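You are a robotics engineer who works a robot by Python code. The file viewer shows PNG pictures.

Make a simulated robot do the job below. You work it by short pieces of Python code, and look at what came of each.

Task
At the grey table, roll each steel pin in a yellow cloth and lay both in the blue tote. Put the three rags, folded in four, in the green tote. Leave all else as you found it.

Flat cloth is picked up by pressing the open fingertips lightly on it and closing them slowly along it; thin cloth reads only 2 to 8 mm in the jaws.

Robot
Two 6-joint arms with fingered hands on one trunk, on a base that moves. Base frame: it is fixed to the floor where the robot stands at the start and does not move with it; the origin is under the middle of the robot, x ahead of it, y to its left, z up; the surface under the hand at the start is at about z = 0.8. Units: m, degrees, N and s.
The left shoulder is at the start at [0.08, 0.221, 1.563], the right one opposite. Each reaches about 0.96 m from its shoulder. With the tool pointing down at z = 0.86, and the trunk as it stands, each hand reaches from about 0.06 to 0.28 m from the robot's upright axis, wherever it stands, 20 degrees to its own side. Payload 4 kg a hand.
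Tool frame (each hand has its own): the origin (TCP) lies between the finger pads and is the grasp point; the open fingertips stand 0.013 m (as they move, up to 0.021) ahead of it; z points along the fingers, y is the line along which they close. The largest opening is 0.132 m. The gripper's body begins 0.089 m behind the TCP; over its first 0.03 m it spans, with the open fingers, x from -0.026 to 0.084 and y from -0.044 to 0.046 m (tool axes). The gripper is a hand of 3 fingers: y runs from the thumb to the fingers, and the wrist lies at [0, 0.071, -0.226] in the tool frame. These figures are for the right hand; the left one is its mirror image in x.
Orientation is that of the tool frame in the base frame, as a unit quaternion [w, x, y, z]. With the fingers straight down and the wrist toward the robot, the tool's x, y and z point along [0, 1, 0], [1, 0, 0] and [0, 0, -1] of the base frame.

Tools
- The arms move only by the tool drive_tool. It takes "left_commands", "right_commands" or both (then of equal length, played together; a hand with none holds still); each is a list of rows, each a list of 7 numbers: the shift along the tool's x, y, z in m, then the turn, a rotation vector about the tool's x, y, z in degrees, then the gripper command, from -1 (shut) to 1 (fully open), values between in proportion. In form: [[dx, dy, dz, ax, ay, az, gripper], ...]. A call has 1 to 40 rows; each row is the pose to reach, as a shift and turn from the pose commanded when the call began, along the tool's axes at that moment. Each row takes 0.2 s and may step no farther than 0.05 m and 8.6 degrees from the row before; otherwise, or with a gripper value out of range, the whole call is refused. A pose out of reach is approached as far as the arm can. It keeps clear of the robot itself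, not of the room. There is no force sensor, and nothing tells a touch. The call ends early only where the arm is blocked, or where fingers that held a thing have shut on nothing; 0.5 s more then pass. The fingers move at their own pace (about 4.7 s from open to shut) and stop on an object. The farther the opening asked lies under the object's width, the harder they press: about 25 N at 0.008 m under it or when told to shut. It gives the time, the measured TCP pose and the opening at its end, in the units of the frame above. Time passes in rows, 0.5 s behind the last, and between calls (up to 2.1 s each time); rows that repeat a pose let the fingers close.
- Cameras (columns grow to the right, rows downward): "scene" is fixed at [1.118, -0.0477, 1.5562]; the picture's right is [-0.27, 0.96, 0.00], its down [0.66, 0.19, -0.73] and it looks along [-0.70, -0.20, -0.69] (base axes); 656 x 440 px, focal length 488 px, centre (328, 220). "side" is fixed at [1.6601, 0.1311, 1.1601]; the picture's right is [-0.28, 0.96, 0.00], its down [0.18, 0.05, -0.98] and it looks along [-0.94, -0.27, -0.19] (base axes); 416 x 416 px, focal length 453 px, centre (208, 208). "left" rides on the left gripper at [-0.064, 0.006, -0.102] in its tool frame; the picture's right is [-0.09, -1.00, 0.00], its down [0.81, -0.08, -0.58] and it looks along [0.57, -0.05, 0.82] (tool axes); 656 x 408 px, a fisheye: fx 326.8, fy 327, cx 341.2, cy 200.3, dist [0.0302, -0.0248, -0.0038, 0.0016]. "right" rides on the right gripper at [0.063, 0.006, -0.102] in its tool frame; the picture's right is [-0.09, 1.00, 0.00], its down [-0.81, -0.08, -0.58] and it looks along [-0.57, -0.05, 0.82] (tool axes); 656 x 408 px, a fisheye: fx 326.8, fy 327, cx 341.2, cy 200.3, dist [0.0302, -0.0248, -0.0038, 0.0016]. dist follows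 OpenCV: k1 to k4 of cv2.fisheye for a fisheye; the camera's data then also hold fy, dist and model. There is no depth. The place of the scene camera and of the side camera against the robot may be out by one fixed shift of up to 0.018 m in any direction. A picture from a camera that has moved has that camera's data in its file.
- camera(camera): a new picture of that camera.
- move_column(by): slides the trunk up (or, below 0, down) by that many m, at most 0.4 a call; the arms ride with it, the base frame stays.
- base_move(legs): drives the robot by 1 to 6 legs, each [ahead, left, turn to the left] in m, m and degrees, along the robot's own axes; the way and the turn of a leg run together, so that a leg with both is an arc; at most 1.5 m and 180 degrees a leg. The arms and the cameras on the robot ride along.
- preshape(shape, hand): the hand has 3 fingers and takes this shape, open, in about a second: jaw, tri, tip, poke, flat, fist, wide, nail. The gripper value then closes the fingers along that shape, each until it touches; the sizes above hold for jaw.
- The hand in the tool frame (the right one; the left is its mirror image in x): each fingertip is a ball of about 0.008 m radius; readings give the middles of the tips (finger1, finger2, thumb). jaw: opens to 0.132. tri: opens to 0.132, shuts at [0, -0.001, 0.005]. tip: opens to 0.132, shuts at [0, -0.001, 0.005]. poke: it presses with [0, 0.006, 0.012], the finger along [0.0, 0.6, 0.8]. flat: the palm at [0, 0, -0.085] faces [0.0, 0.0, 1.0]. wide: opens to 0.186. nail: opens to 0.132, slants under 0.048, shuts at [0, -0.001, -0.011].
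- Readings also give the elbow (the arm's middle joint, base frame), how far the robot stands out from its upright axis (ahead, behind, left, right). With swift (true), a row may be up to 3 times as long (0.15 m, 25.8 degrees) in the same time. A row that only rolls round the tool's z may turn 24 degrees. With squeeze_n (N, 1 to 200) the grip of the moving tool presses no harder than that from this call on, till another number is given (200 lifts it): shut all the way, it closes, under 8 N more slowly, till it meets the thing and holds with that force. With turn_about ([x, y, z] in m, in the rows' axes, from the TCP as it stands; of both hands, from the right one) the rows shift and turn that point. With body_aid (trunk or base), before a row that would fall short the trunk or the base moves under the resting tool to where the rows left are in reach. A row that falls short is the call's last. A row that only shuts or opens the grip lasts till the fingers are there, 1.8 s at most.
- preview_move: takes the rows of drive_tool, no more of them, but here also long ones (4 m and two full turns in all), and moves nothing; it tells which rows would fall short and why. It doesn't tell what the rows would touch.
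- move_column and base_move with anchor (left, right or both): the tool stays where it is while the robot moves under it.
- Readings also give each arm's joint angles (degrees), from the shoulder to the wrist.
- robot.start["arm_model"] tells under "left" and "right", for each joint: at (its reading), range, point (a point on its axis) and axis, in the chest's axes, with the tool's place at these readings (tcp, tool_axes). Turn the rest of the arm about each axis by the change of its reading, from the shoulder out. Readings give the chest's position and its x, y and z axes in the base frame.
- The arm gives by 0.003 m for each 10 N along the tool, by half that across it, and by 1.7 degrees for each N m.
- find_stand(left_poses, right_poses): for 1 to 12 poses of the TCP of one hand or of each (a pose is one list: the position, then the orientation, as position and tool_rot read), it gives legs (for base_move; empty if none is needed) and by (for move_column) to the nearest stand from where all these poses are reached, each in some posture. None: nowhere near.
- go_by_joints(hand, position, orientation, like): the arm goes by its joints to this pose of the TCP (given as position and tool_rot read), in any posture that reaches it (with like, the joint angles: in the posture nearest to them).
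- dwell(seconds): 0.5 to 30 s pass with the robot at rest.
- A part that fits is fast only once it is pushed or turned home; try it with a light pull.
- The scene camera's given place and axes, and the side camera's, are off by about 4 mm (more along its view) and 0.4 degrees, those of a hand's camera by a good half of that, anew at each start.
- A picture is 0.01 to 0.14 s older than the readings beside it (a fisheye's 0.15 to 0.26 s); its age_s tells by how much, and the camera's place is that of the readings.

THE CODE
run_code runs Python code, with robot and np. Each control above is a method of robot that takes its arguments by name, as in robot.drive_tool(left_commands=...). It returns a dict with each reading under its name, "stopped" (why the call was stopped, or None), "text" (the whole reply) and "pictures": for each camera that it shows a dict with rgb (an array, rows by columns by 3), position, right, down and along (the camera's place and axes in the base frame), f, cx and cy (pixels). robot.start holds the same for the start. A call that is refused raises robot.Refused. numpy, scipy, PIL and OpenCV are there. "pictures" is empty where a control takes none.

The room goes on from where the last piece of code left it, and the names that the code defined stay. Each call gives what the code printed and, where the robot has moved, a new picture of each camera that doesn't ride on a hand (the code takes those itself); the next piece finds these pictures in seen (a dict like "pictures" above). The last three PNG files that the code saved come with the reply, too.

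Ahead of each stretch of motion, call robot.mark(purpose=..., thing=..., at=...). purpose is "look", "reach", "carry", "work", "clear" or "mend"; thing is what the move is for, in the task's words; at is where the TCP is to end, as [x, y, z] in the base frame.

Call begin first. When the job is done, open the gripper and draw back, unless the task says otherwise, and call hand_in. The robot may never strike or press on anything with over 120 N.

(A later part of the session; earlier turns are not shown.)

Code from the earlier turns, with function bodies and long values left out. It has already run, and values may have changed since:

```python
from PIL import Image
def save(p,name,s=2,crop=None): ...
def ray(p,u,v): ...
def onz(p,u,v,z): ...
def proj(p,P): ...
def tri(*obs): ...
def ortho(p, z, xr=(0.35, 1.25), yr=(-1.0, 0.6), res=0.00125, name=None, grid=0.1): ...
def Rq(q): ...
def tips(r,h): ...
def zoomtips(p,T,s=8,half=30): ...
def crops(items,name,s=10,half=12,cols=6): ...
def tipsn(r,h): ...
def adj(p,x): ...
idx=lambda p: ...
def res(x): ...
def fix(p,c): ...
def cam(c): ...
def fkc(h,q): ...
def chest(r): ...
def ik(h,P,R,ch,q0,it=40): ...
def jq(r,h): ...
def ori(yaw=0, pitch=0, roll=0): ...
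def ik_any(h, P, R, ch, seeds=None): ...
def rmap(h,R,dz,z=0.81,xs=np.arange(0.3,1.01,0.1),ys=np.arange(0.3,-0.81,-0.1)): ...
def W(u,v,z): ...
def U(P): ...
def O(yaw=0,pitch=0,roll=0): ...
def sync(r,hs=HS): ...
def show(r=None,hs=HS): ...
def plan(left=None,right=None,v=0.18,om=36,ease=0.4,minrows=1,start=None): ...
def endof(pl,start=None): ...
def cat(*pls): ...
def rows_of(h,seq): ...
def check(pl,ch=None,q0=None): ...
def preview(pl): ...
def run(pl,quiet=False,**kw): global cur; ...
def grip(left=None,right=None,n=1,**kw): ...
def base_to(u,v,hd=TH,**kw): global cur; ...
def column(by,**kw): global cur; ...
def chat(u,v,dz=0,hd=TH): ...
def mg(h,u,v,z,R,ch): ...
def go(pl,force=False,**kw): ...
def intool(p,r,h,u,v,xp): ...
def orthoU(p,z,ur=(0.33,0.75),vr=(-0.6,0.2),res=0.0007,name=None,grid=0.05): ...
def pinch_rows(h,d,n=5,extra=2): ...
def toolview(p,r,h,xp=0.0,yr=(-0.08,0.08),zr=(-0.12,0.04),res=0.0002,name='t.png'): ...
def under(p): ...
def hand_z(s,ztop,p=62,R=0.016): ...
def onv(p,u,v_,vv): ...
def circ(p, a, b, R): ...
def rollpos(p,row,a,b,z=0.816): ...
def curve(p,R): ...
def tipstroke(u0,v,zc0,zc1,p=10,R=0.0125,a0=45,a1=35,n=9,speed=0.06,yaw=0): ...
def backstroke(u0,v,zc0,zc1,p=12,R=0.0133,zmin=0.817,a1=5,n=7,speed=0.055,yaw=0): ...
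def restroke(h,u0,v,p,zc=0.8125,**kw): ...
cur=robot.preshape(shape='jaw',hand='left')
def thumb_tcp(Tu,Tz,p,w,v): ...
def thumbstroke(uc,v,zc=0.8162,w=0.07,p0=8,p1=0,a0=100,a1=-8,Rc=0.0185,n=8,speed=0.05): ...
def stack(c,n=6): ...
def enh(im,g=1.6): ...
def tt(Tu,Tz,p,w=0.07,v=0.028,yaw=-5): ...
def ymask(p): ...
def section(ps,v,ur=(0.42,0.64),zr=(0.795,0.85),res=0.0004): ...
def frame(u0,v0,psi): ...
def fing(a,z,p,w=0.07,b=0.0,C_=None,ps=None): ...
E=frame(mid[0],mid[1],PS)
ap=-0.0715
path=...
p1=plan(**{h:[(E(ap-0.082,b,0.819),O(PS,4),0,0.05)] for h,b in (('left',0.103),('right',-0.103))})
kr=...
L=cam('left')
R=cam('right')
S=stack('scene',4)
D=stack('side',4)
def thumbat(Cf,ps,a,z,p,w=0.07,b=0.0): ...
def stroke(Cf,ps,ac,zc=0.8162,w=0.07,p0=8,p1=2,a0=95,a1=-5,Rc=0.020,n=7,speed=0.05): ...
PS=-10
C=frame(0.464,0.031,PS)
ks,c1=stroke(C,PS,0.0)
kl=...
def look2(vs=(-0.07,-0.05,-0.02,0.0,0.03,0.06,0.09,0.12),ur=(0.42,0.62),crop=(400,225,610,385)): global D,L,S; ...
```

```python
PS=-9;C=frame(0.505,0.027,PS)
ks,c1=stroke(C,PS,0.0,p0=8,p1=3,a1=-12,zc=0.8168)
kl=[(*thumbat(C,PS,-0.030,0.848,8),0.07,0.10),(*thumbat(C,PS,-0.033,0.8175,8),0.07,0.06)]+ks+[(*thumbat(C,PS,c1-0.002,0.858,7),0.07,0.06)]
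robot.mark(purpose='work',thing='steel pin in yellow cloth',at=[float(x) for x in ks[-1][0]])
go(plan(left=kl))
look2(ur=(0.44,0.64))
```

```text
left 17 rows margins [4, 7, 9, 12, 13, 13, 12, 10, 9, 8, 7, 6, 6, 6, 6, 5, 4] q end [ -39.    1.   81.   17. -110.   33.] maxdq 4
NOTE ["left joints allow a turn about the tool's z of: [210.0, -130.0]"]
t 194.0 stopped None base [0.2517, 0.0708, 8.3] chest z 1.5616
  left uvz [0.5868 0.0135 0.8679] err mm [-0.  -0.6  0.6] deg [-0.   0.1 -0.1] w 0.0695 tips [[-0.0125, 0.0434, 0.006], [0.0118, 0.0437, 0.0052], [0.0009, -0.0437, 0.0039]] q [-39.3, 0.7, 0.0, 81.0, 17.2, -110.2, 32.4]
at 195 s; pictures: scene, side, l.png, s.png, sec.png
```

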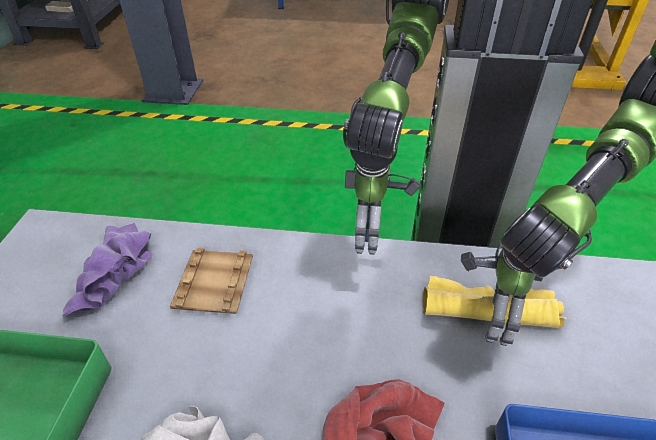

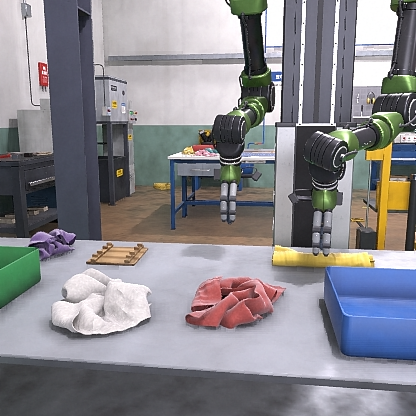

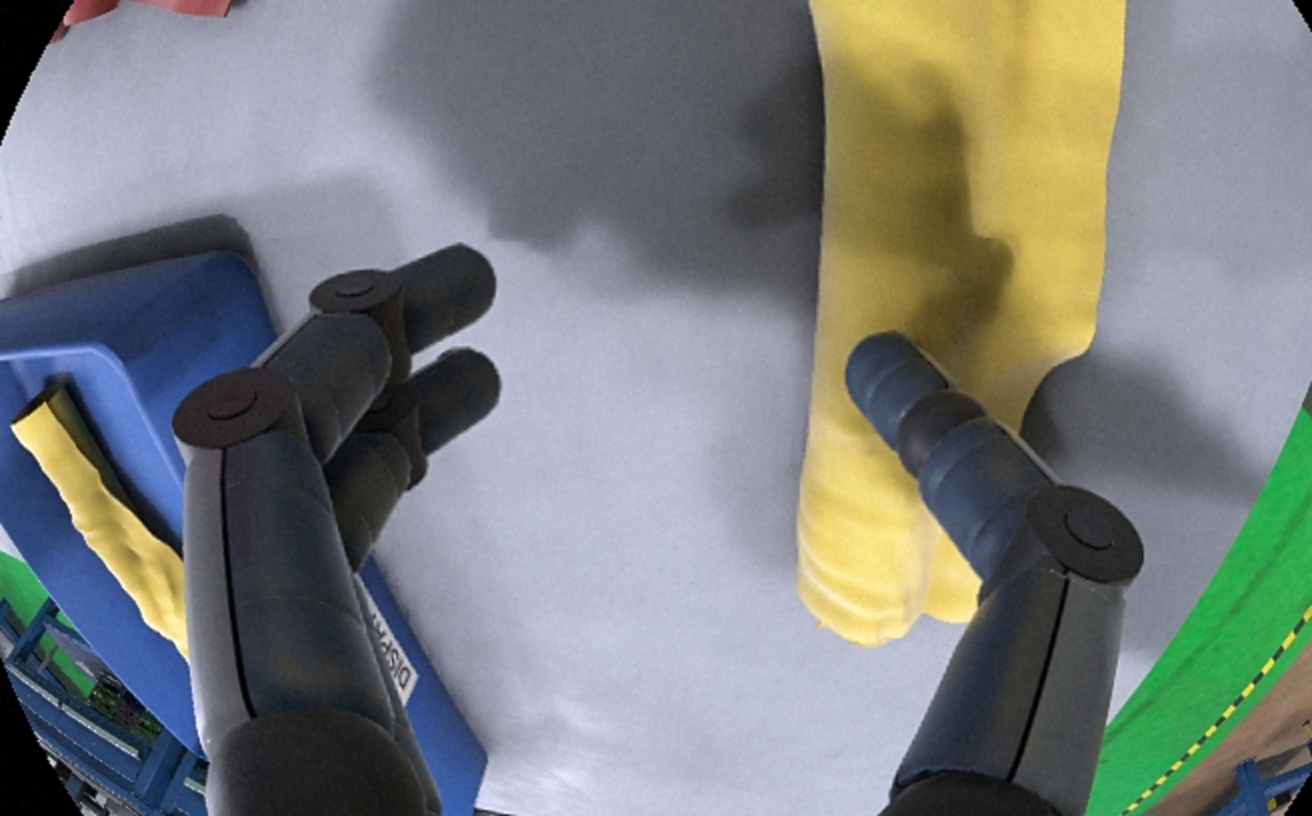

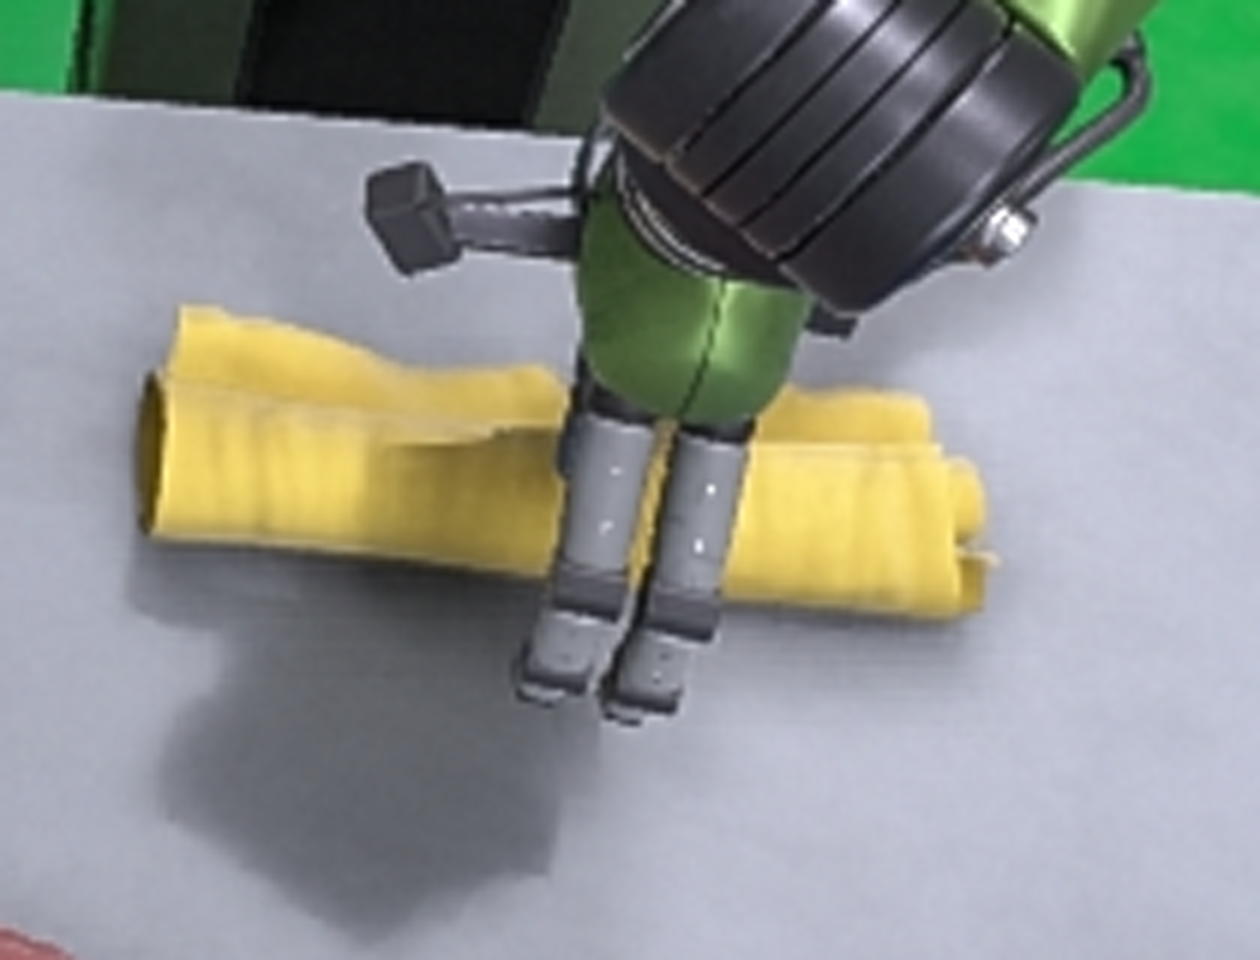

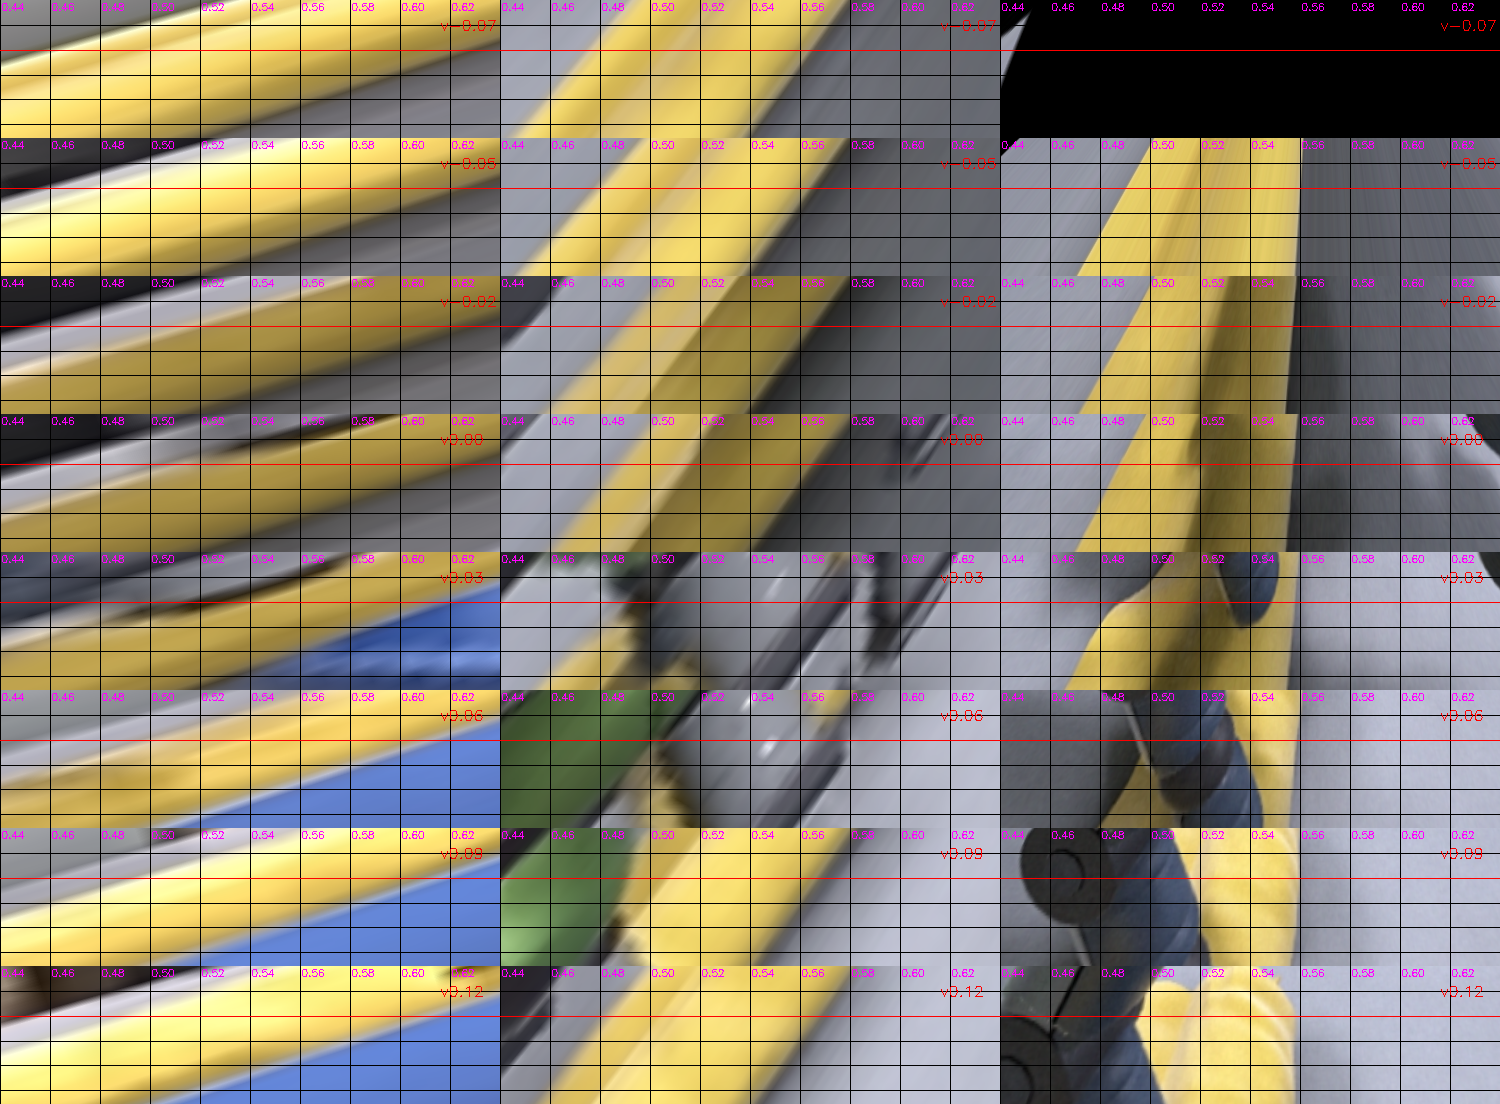

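```python
orthoU(L,0.825,(0.68,1.02),(-0.05,0.40),0.0005,'o1.png')
save(S,'s.png',7,(410,260,590,345))
for dz in (0,-0.03,-0.06):
    ch=chat(0.2596,0.0315,dz,8.3)
    print(dz,[(u,z,p,mg('left',u,v,z,O(0,p),ch)) for u,v,z,p in [(0.536,0.025,0.814,1),(0.56,0.05,0.88,15),(0.70,0.14,0.925,24),(0.80,0.178,0.925,26),(0.87,0.178,0.90,26),(0.866,0.178,0.85,22),(0.84,0.178,0.822,18),(0.84,0.178,0.822,14)]])
print(U(onz(S,400+150/6,225+460/6,0.818)),U(onz(S,400+960/6,225+540/6,0.82)),U(onz(S,400+270/6,225+470/6,0.828)),U(onz(S,400+870/6,225+530/6,0.828)))
```

```text
0 [(0.536, 0.814, 1, 13), (0.56, 0.88, 15, 12), (0.7, 0.925, 24, 7), (0.8, 0.925, 26, 10), (0.87, 0.9, 26, 19), (0.866, 0.85, 22, 28), (0.84, 0.822, 18, 31), (0.84, 0.822, 14, 15)]
-0.03 [(0.536, 0.814, 1, 8), (0.56, 0.88, 15, 7), (0.7, 0.925, 24, 2), (0.8, 0.925, 26, 5), (0.87, 0.9, 26, 14), (0.866, 0.85, 22, 20), (0.84, 0.822, 18, 22), (0.84, 0.822, 14, 21)]
-0.06 [(0.536, 0.814, 1, 4), (0.56, 0.88, 15, 2), (0.7, 0.925, 24, -2), (0.8, 0.925, 26, 0), (0.87, 0.9, 26, 8), (0.866, 0.85, 22, 14), (0.84, 0.822, 18, 15), (0.84, 0.822, 14, 13)]
[ 0.52669629 -0.10251647  0.818     ] [0.52992763 0.14229474 0.82      ] [ 0.53396511 -0.06731629  0.828     ] [0.53549229 0.1121679  0.828     ]
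at 195 s; pictures: o1.png, s.png
```

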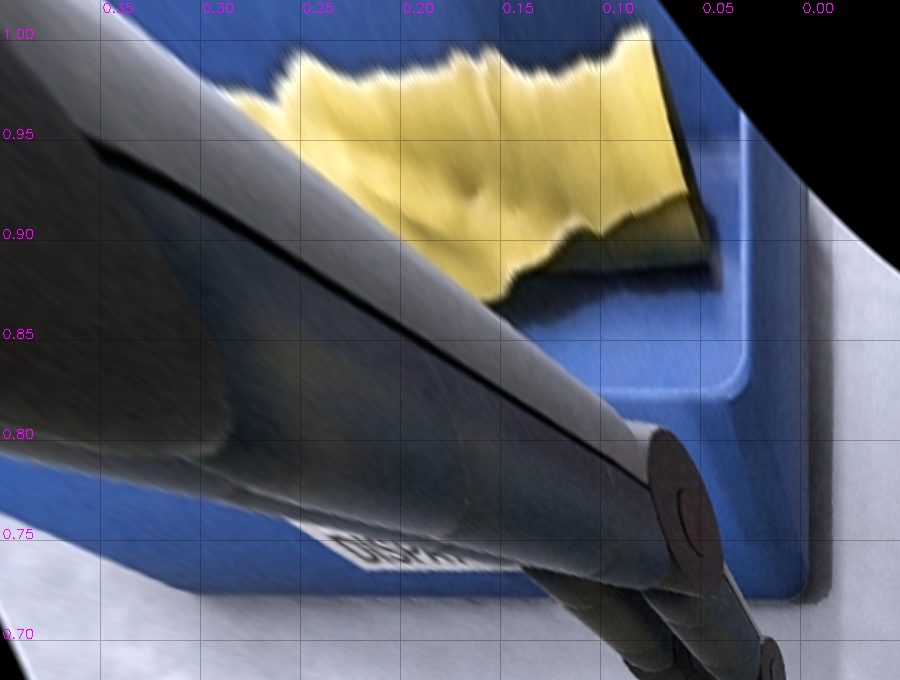

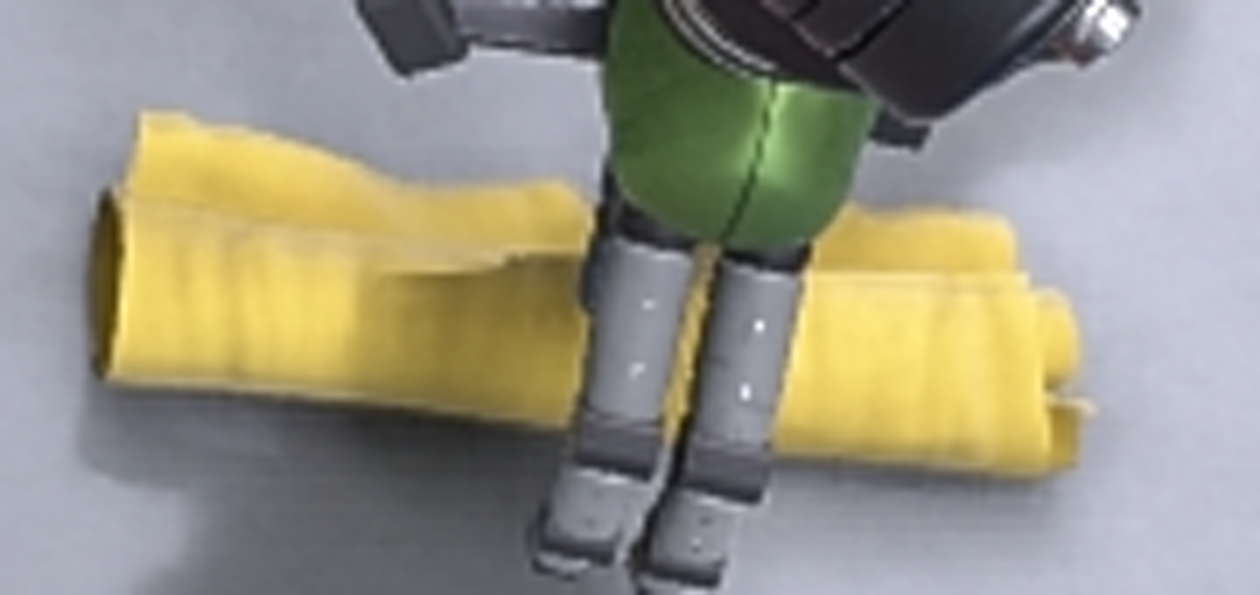

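```python
robot.mark(purpose='reach',thing='rolled steel pin',at=[float(x) for x in W(0.536,0.0225,0.8145)])
go(plan(left=[(W(0.548,0.021,0.860),O(-2,4),0.046,0.10),(W(0.537,0.0225,0.842),O(0,2),0.046,0.07),(W(0.536,0.0225,0.8148),O(0,1),0.046,0.05)]))
run({'left':[(W(0.536,0.0225,0.8148),O(0,1),0.0)]*6},squeeze_n=25)
L=cam('left');save(L,'l.png',2)
```

```text
left 9 rows margins [4, 5, 6, 7, 9, 10, 11, 12, 12] q end [ -40.   -1.   72.   25. -102.   39.] maxdq 4
NOTE ["left joints allow a turn about the tool's z of: [220.0, -120.0]"]
t 197.1 stopped None base [0.2516, 0.0708, 8.4] chest z 1.5617
  left uvz [0.5348 0.0219 0.8169] err mm [-1.2 -0.6  2.1] deg [-0.1  0.3 -0.2] w 0.0464 tips [[-0.0116, 0.0312, 0.0057], [0.0117, 0.0312, 0.0049], [-0.0005, -0.0326, 0.0043]] q [-40.0, -0.7, 0.0, 72.5, 24.8, -102.6, 38.8]
NOTE ["left joints allow a turn about the tool's z of: [220.0, -120.0]"]
t 200.7 stopped None base [0.2517, 0.0708, 8.4] chest z 1.5616
  left uvz [0.5369 0.0216 0.8166] err mm [ 0.9 -0.9  1.8] deg [-0.2  0.2 -0.2] w 0.0223 tips [[-0.0116, 0.0072, 0.0057], [0.0115, 0.0069, 0.0058], [0.0, -0.0342, 0.0035]] q [-39.9, -0.6, 0.0, 72.4, 24.7, -102.4, 38.7]
at 201 s; pictures: scene, side, l.png
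```

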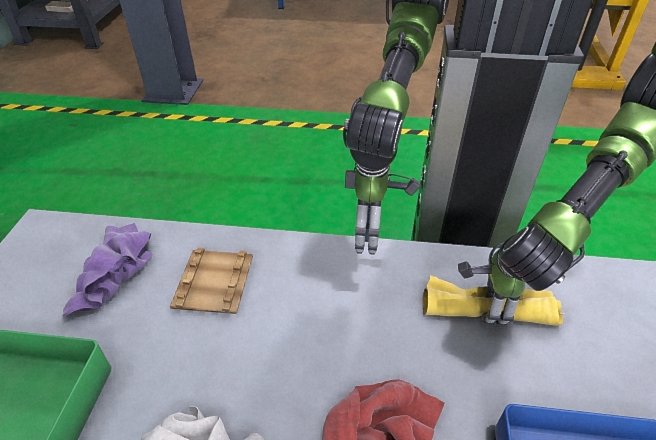

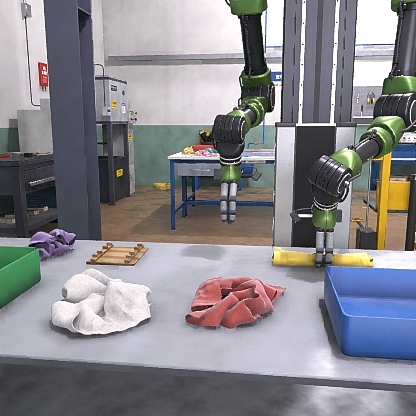

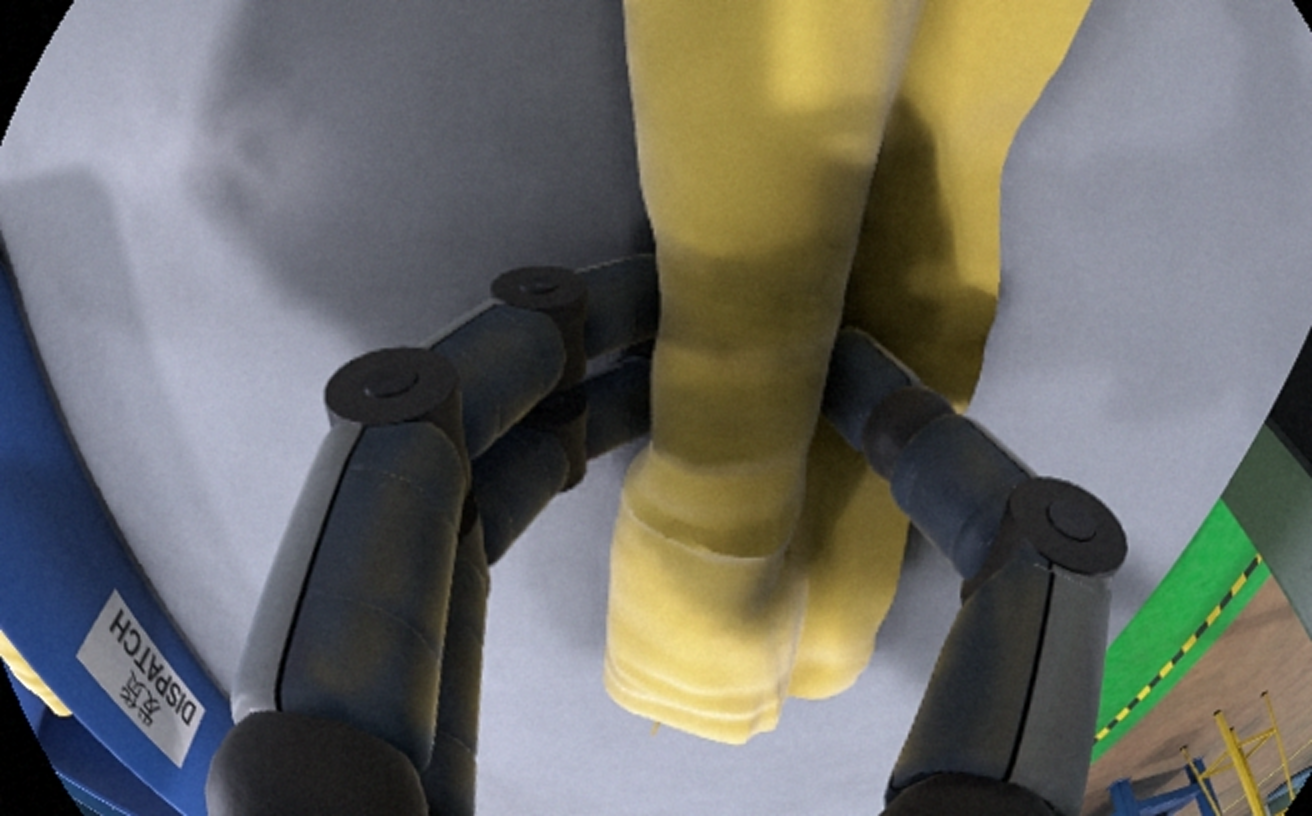

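```python
robot.mark(purpose='carry',thing='rolled steel pin',at=[float(x) for x in W(0.855,0.178,0.824)])
go(plan(left=[(W(0.536,0.0225,0.830),O(0,2),0.0,0.035),(W(0.546,0.028,0.868),O(0,10),0.0,0.08)]))
L=cam('left');S=stack('scene',4);D=stack('side',4)
save(L,'l.png',2);save(S,'s.png',6,(400,225,610,385));save(D,'d.png',8,(255,205,400,290))
```

```text
left 7 rows margins [12, 12, 11, 11, 10, 10, 10] q end [ -43.   -7.   90.   21. -105.   44.] maxdq 5
NOTE ["left joints allow a turn about the tool's z of: [220.0, -120.0]"]
t 202.5 stopped None base [0.2517, 0.0708, 8.3] chest z 1.5616
  left uvz [0.546  0.028  0.8686] err mm [ 0.  -0.   0.6] deg [ 0.1 -0.1 -0.2] w 0.0223 tips [[-0.0116, 0.0072, 0.0057], [0.0118, 0.0073, 0.0071], [0.0, -0.0342, 0.0035]] q [-42.4, -7.7, 0.0, 90.3, 20.4, -104.7, 43.9]
at 203 s; pictures: scene, side, l.png, s.png, d.png
```

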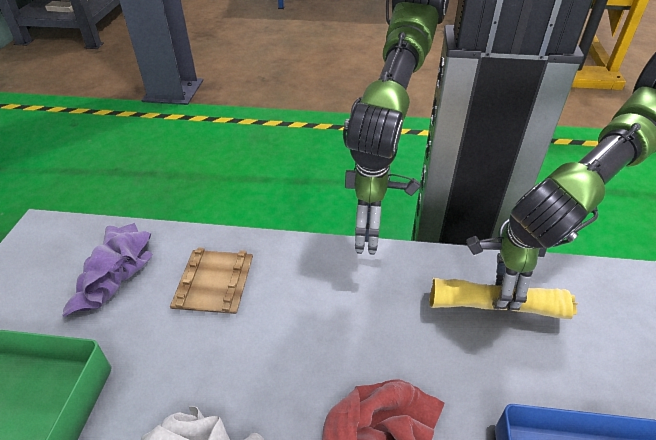

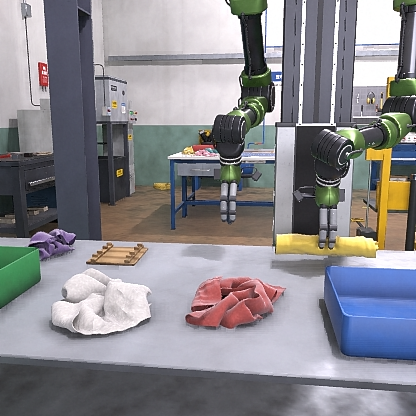

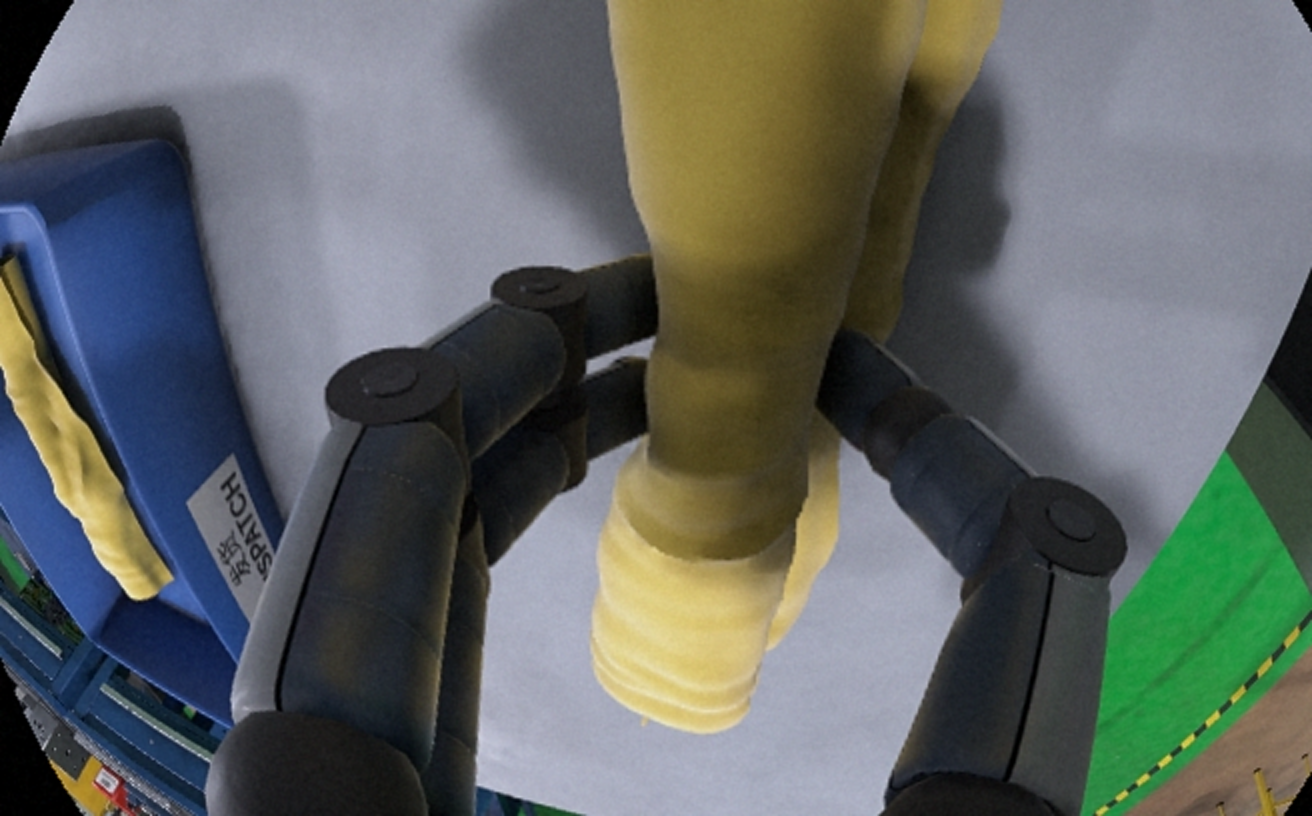

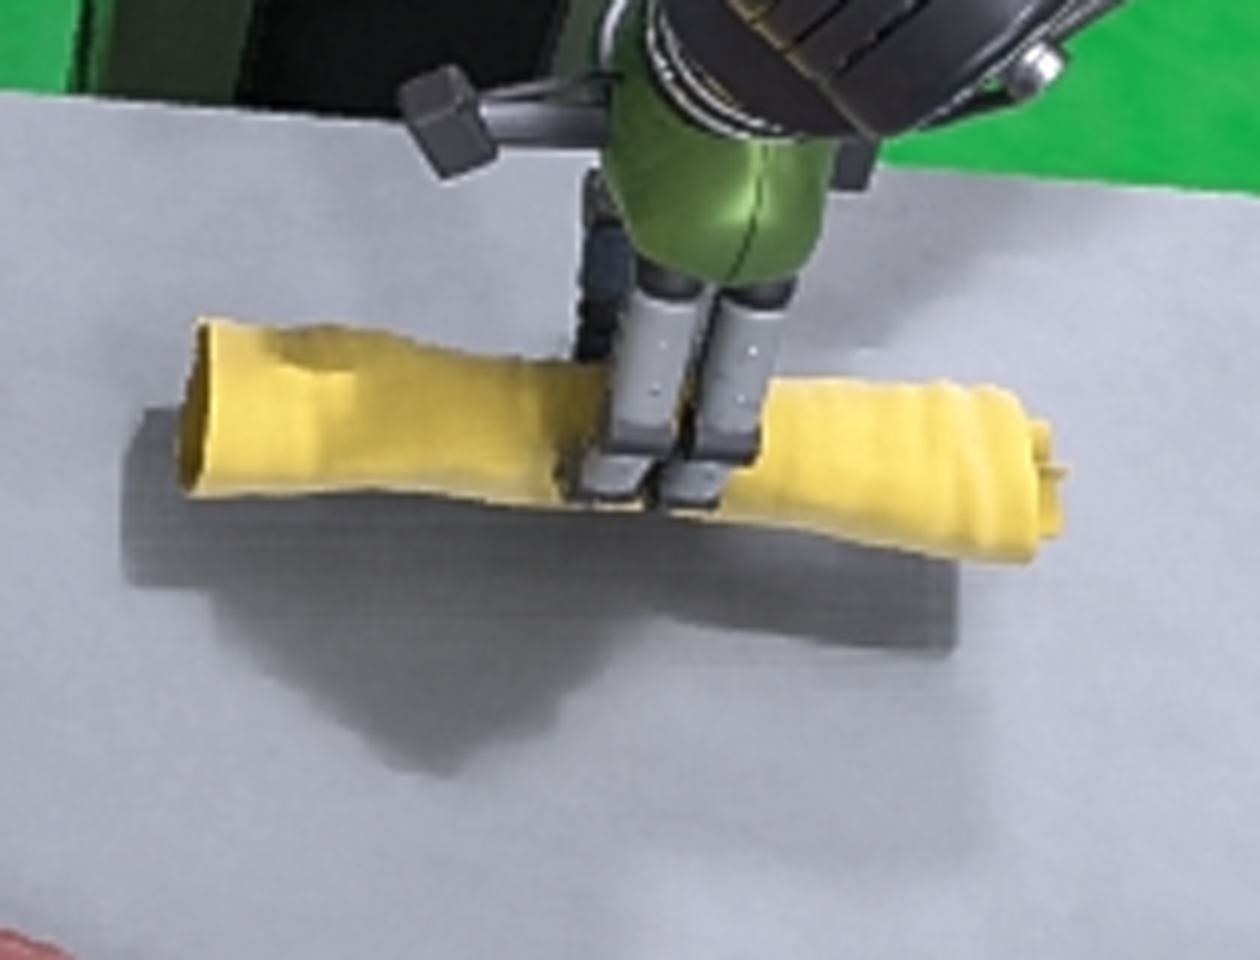

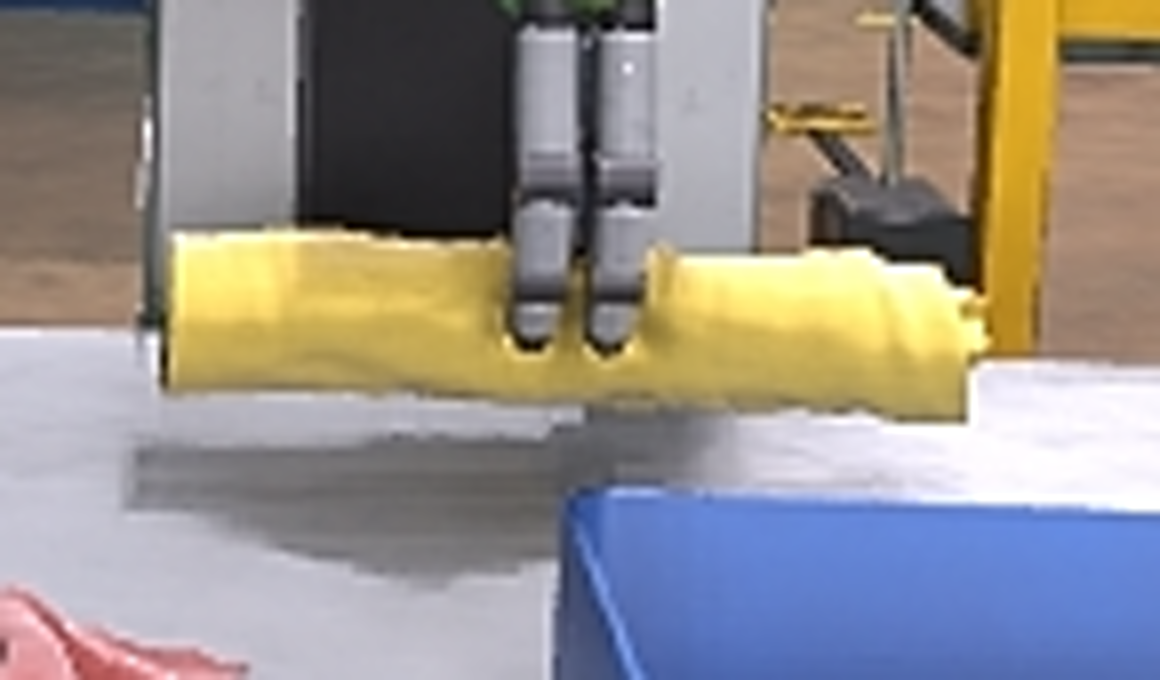

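```python
kl=[(W(0.60,0.085,0.908),O(0,20),0,0.16),(W(0.70,0.155,0.933),O(0,25),0,0.18),(W(0.81,0.178,0.930),O(0,27),0,0.18),(W(0.872,0.178,0.895),O(0,27),0,0.12),
    (W(0.878,0.178,0.862),O(0,27),0,0.07),(W(0.868,0.178,0.843),O(0,25),0,0.04),(W(0.853,0.178,0.8285),O(0,18),0,0.04)]
go(plan(left=kl))
L=cam('left');D=stack('side',4)
save(L,'l.png',2);save(D,'d.png',7,(290,220,416,370))
```

```text
left 22 rows margins [9, 9, 8, 8, 7, 6, 6, 7, 8, 10, 12, 16, 20, 24, 27, 30, 31, 31, 32, 30, 25, 24] q end [ -7.  34.  26.   3. -82.   7.] maxdq 8
NOTE ["left joints allow a turn about the tool's z of: [180.0, -150.0]"]
t 208.5 stopped None base [0.2517, 0.0708, 8.3] chest z 1.5616
  left uvz [0.8532 0.1771 0.8289] err mm [ 0.2 -0.9  0.4] deg [-0.2  0.1  0.1] w 0.0083 tips [[-0.0121, -0.0073, 0.0021], [0.0121, -0.0083, 0.0008], [0.0, -0.0187, 0.0013]] q [-7.3, 33.2, 0.0, 27.0, 3.1, -82.1, 6.8]
at 208 s; pictures: scene, side, l.png, d.png
```

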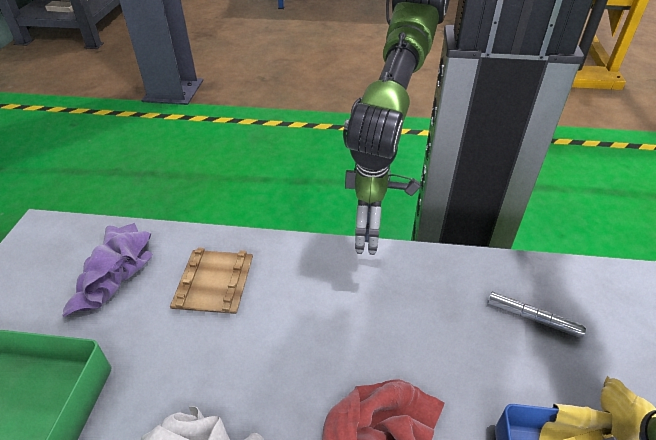

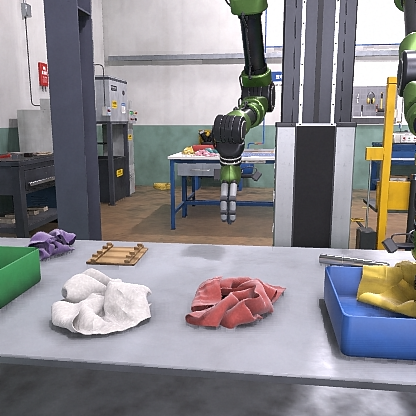

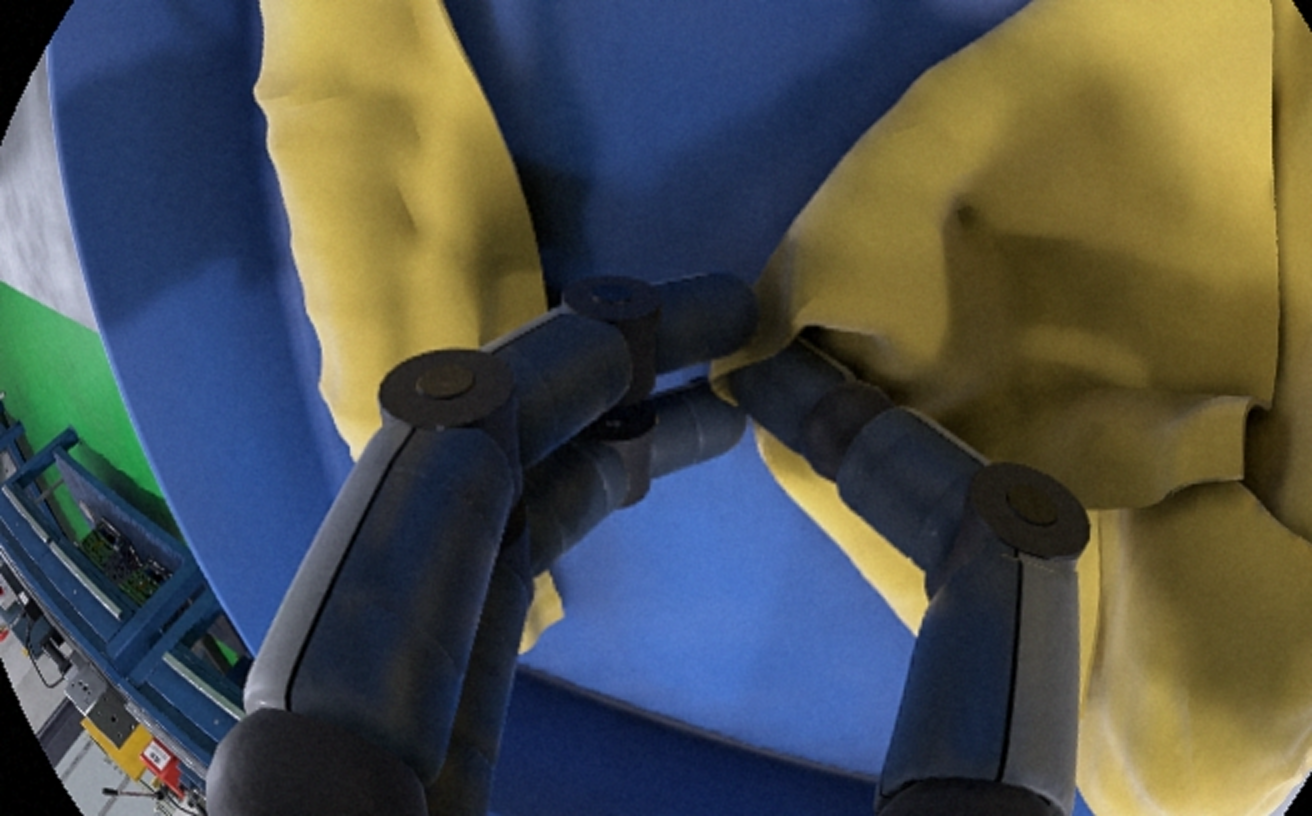

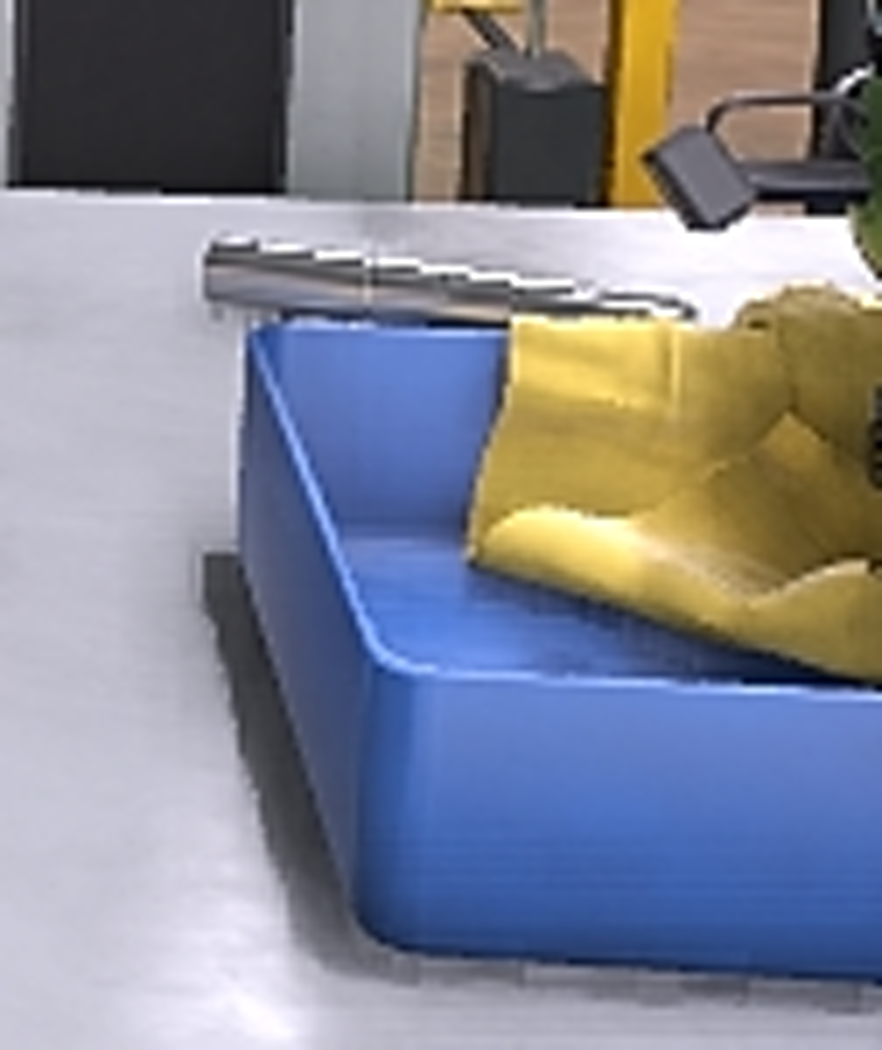

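```python
S0=seen['scene'];S=stack('scene',6);L47=stack('left',4);R=cam('right')
save(S,'s.png',6,(460,270,656,440))
print(np.abs(S0['rgb'][280:345,480:600].astype(float)-S['rgb'][280:345,480:600]).mean())
a=U(onz(S,489,299,0.8122));b=U(onz(S,586,331,0.8122));print(a,b,np.linalg.norm(a-b))
orthoU(L47,0.83,(0.66,1.0),(0.0,0.38),0.0005,'o1.png')
```

```text
1.6294017094017095
[0.50168608 0.0198122  0.8122    ] [0.55432274 0.18477927 0.8122    ] 0.17316105032786072
at 208 s; pictures: s.png, o1.png
```

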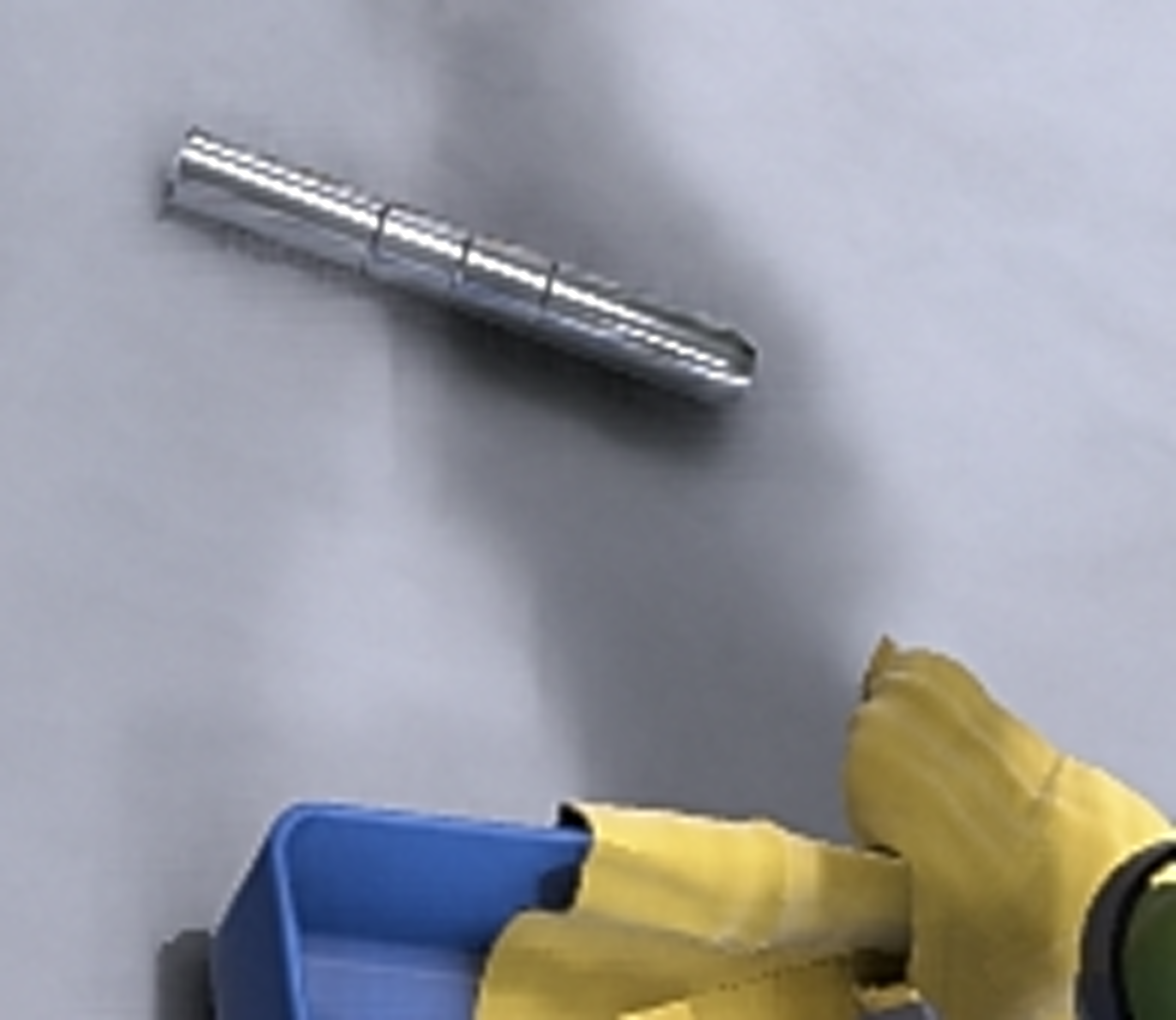

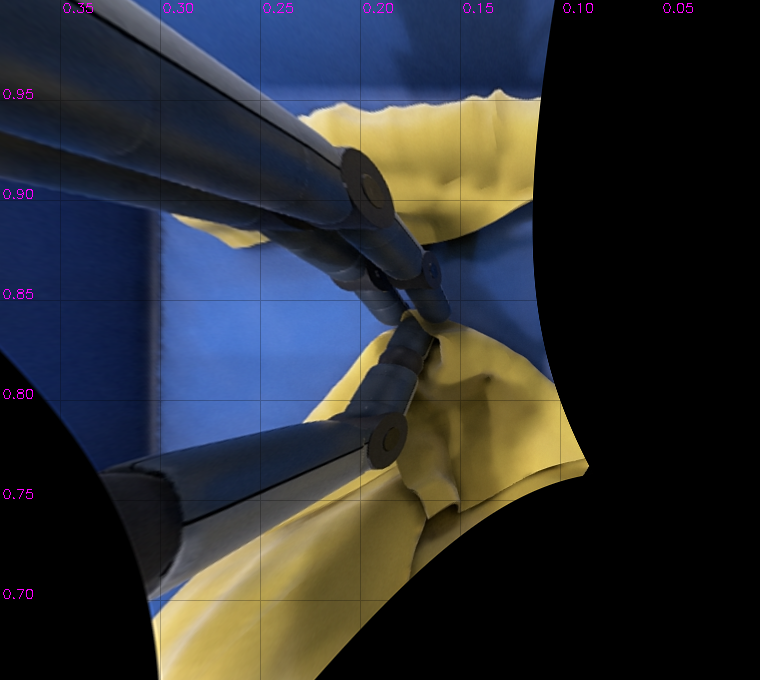

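```python
for dz in (0.02,0,-0.04,-0.08,-0.12):
    ch=chat(0.2596,0.0315,dz,8.3)
    print(dz,'pin pick R',[(y,p,mg('right',0.528,0.102,0.8135,O(y,p),ch)) for y,p in [(-17.7,0),(-17.7,5)]],
      'tote R',[mg('right',u,0.065,z,O(0,p),ch) for u,z,p in [(0.75,0.95,30),(0.88,0.90,30),(0.88,0.86,28),(0.85,0.83,18),(0.85,0.83,25)]],
      'tote L',[mg('left',u,0.271,z,O(0,p),ch) for u,z,p in [(0.75,0.95,30),(0.88,0.90,30),(0.88,0.86,28),(0.85,0.83,18),(0.85,0.83,25)]])
ch=chest(cur)
for u,v,z in [(0.80,0.17,0.95),(0.72,0.12,1.03),(0.66,0.05,1.02),(0.66,0.05,0.98),(0.56,0.05,0.92),(0.47,0.05,0.88),(0.48,0.05,0.82)]:
    print((u,v,z),[(p,mg('left',u,v,z,O(0,p),ch)) for p in (0,10,20,30,40,50)])
print(cur['text'][-900:])
```

```text
0.02 pin pick R [(-17.7, 0, 28), (-17.7, 5, 31)] tote R [16, 29, None, None, None] tote L [12, 27, 35, 15, 36]
0 pin pick R [(-17.7, 0, 25), (-17.7, 5, 27)] tote R [13, 33, None, None, None] tote L [9, 23, 30, 29, 31]
-0.04 pin pick R [(-17.7, 0, 18), (-17.7, 5, 21)] tote R [6, 23, 32, None, 31] tote L [2, 15, 21, 18, 22]
-0.08 pin pick R [(-17.7, 0, 13), (-17.7, 5, 15)] tote R [0, 16, 22, 21, 23] tote L [-3, 8, 14, 9, 14]
-0.12 pin pick R [(-17.7, 0, 7), (-17.7, 5, 10)] tote R [-5, 9, 14, 12, 15] tote L [-10, 2, 7, 2, 7]
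(0.8, 0.17, 0.95) [(0, -9), (10, -5), (20, 1), (30, 10), (40, 21), (50, 34)]
(0.72, 0.12, 1.03) [(0, -27), (10, -20), (20, -12), (30, -3), (40, 8), (50, 20)]
(0.66, 0.05, 1.02) [(0, -23), (10, -17), (20, -9), (30, 0), (40, 9), (50, 20)]
(0.66, 0.05, 0.98) [(0, -17), (10, -10), (20, -2), (30, 6), (40, 16), (50, 27)]
(0.56, 0.05, 0.92) [(0, -7), (10, 0), (20, 9), (30, 19), (40, 28), (50, 36)]
(0.47, 0.05, 0.88) [(0, 4), (10, 12), (20, 21), (30, 30), (40, 29), (50, 18)]
(0.48, 0.05, 0.82) [(0, 12), (10, 21), (20, 30), (30, 39), (40, 31), (50, 21)]
2, 0.642, 0.751, 0.117]
left_gripper_width: 0.0083
left_shape: jaw
left_fingertips: [[-0.0121, -0.0073, 0.0021], [0.0121, -0.0083, 0.0008], [0.0, -0.0187, 0.0013]]
left_joint angles: [-7.3, 33.2, 0.0, 27.0, 3.1, -82.1, 6.8]
left_elbow: [0.535, 0.3, 1.269]
right_position: [0.4999, -0.1457, 0.9091]
right_tool_rot: [0.11, 0.642, 0.748, 0.129]
right_gripper_width: 0.0292
right_shape: jaw
right_fingertips: [[0.012, 0.0221, 0.005], [-0.0122, 0.0237, 0.0048], [0.0, -0.0236, 0.0041]]
right_joint angles: [11.3, -38.3, 0.0, 118.0, -4.0, -99.8, -11.5]
right_elbow: [0.16, -0.131, 1.244]
left joints allow a turn about the tool's z of: [180.0, -150.0]
trunk travel left (down, up): [-0.815, 0.025]
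robot x, y, heading: [0.2517, 0.0708, 8.3]
stands out: [0.65, 0.29, 0.3, 0.3]
chest position: [0.2529, 0.0655, 1.5616]
chest axes: [[0.9891, 0.1469, -0.0014], [-0.1469, 0.9891, 0.0001], [0.0014, 0.0001, 1.0]]
at 208 s; pictures: none, as the robot has not moved
```

```python
robot.mark(purpose='mend',thing='fallen steel pin',at=[float(x) for x in W(0.528,0.102,0.8135)])
go(plan(right=[(W(0.505,0.0,0.888),O(-13,9),0.044,0.22),(W(0.528,0.100,0.848),O(-17.7,0),0.044,0.16)]))
R=stack('right',3);save(R,'r.png',2)
orthoU(R,0.8122,(0.44,0.62),(0.0,0.21),0.00025,'o1.png',grid=0.02)
```

```text
right 11 rows margins [14, 12, 11, 10, 11, 12, 13, 14, 16, 18, 19] q end [-47.   2.  75.  36. -96.  62.] maxdq 18
NOTE ["right joints allow a turn about the tool's z of: [100.0, -250.0]"]
t 211.2 stopped None base [0.2517, 0.0708, 8.4] chest z 1.5616
  right uvz [0.529  0.1    0.8483] err mm [1.  0.  0.3] deg [ 0.3  0.2 -0. ] w 0.0428 tips [[0.0117, 0.0298, 0.0059], [-0.0122, 0.03, 0.0061], [-0.0003, -0.0308, 0.0042]] q [-46.8, 2.0, 0.0, 75.0, 35.8, -95.7, 61.7]
at 211 s; pictures: scene, side, r.png, o1.png
```

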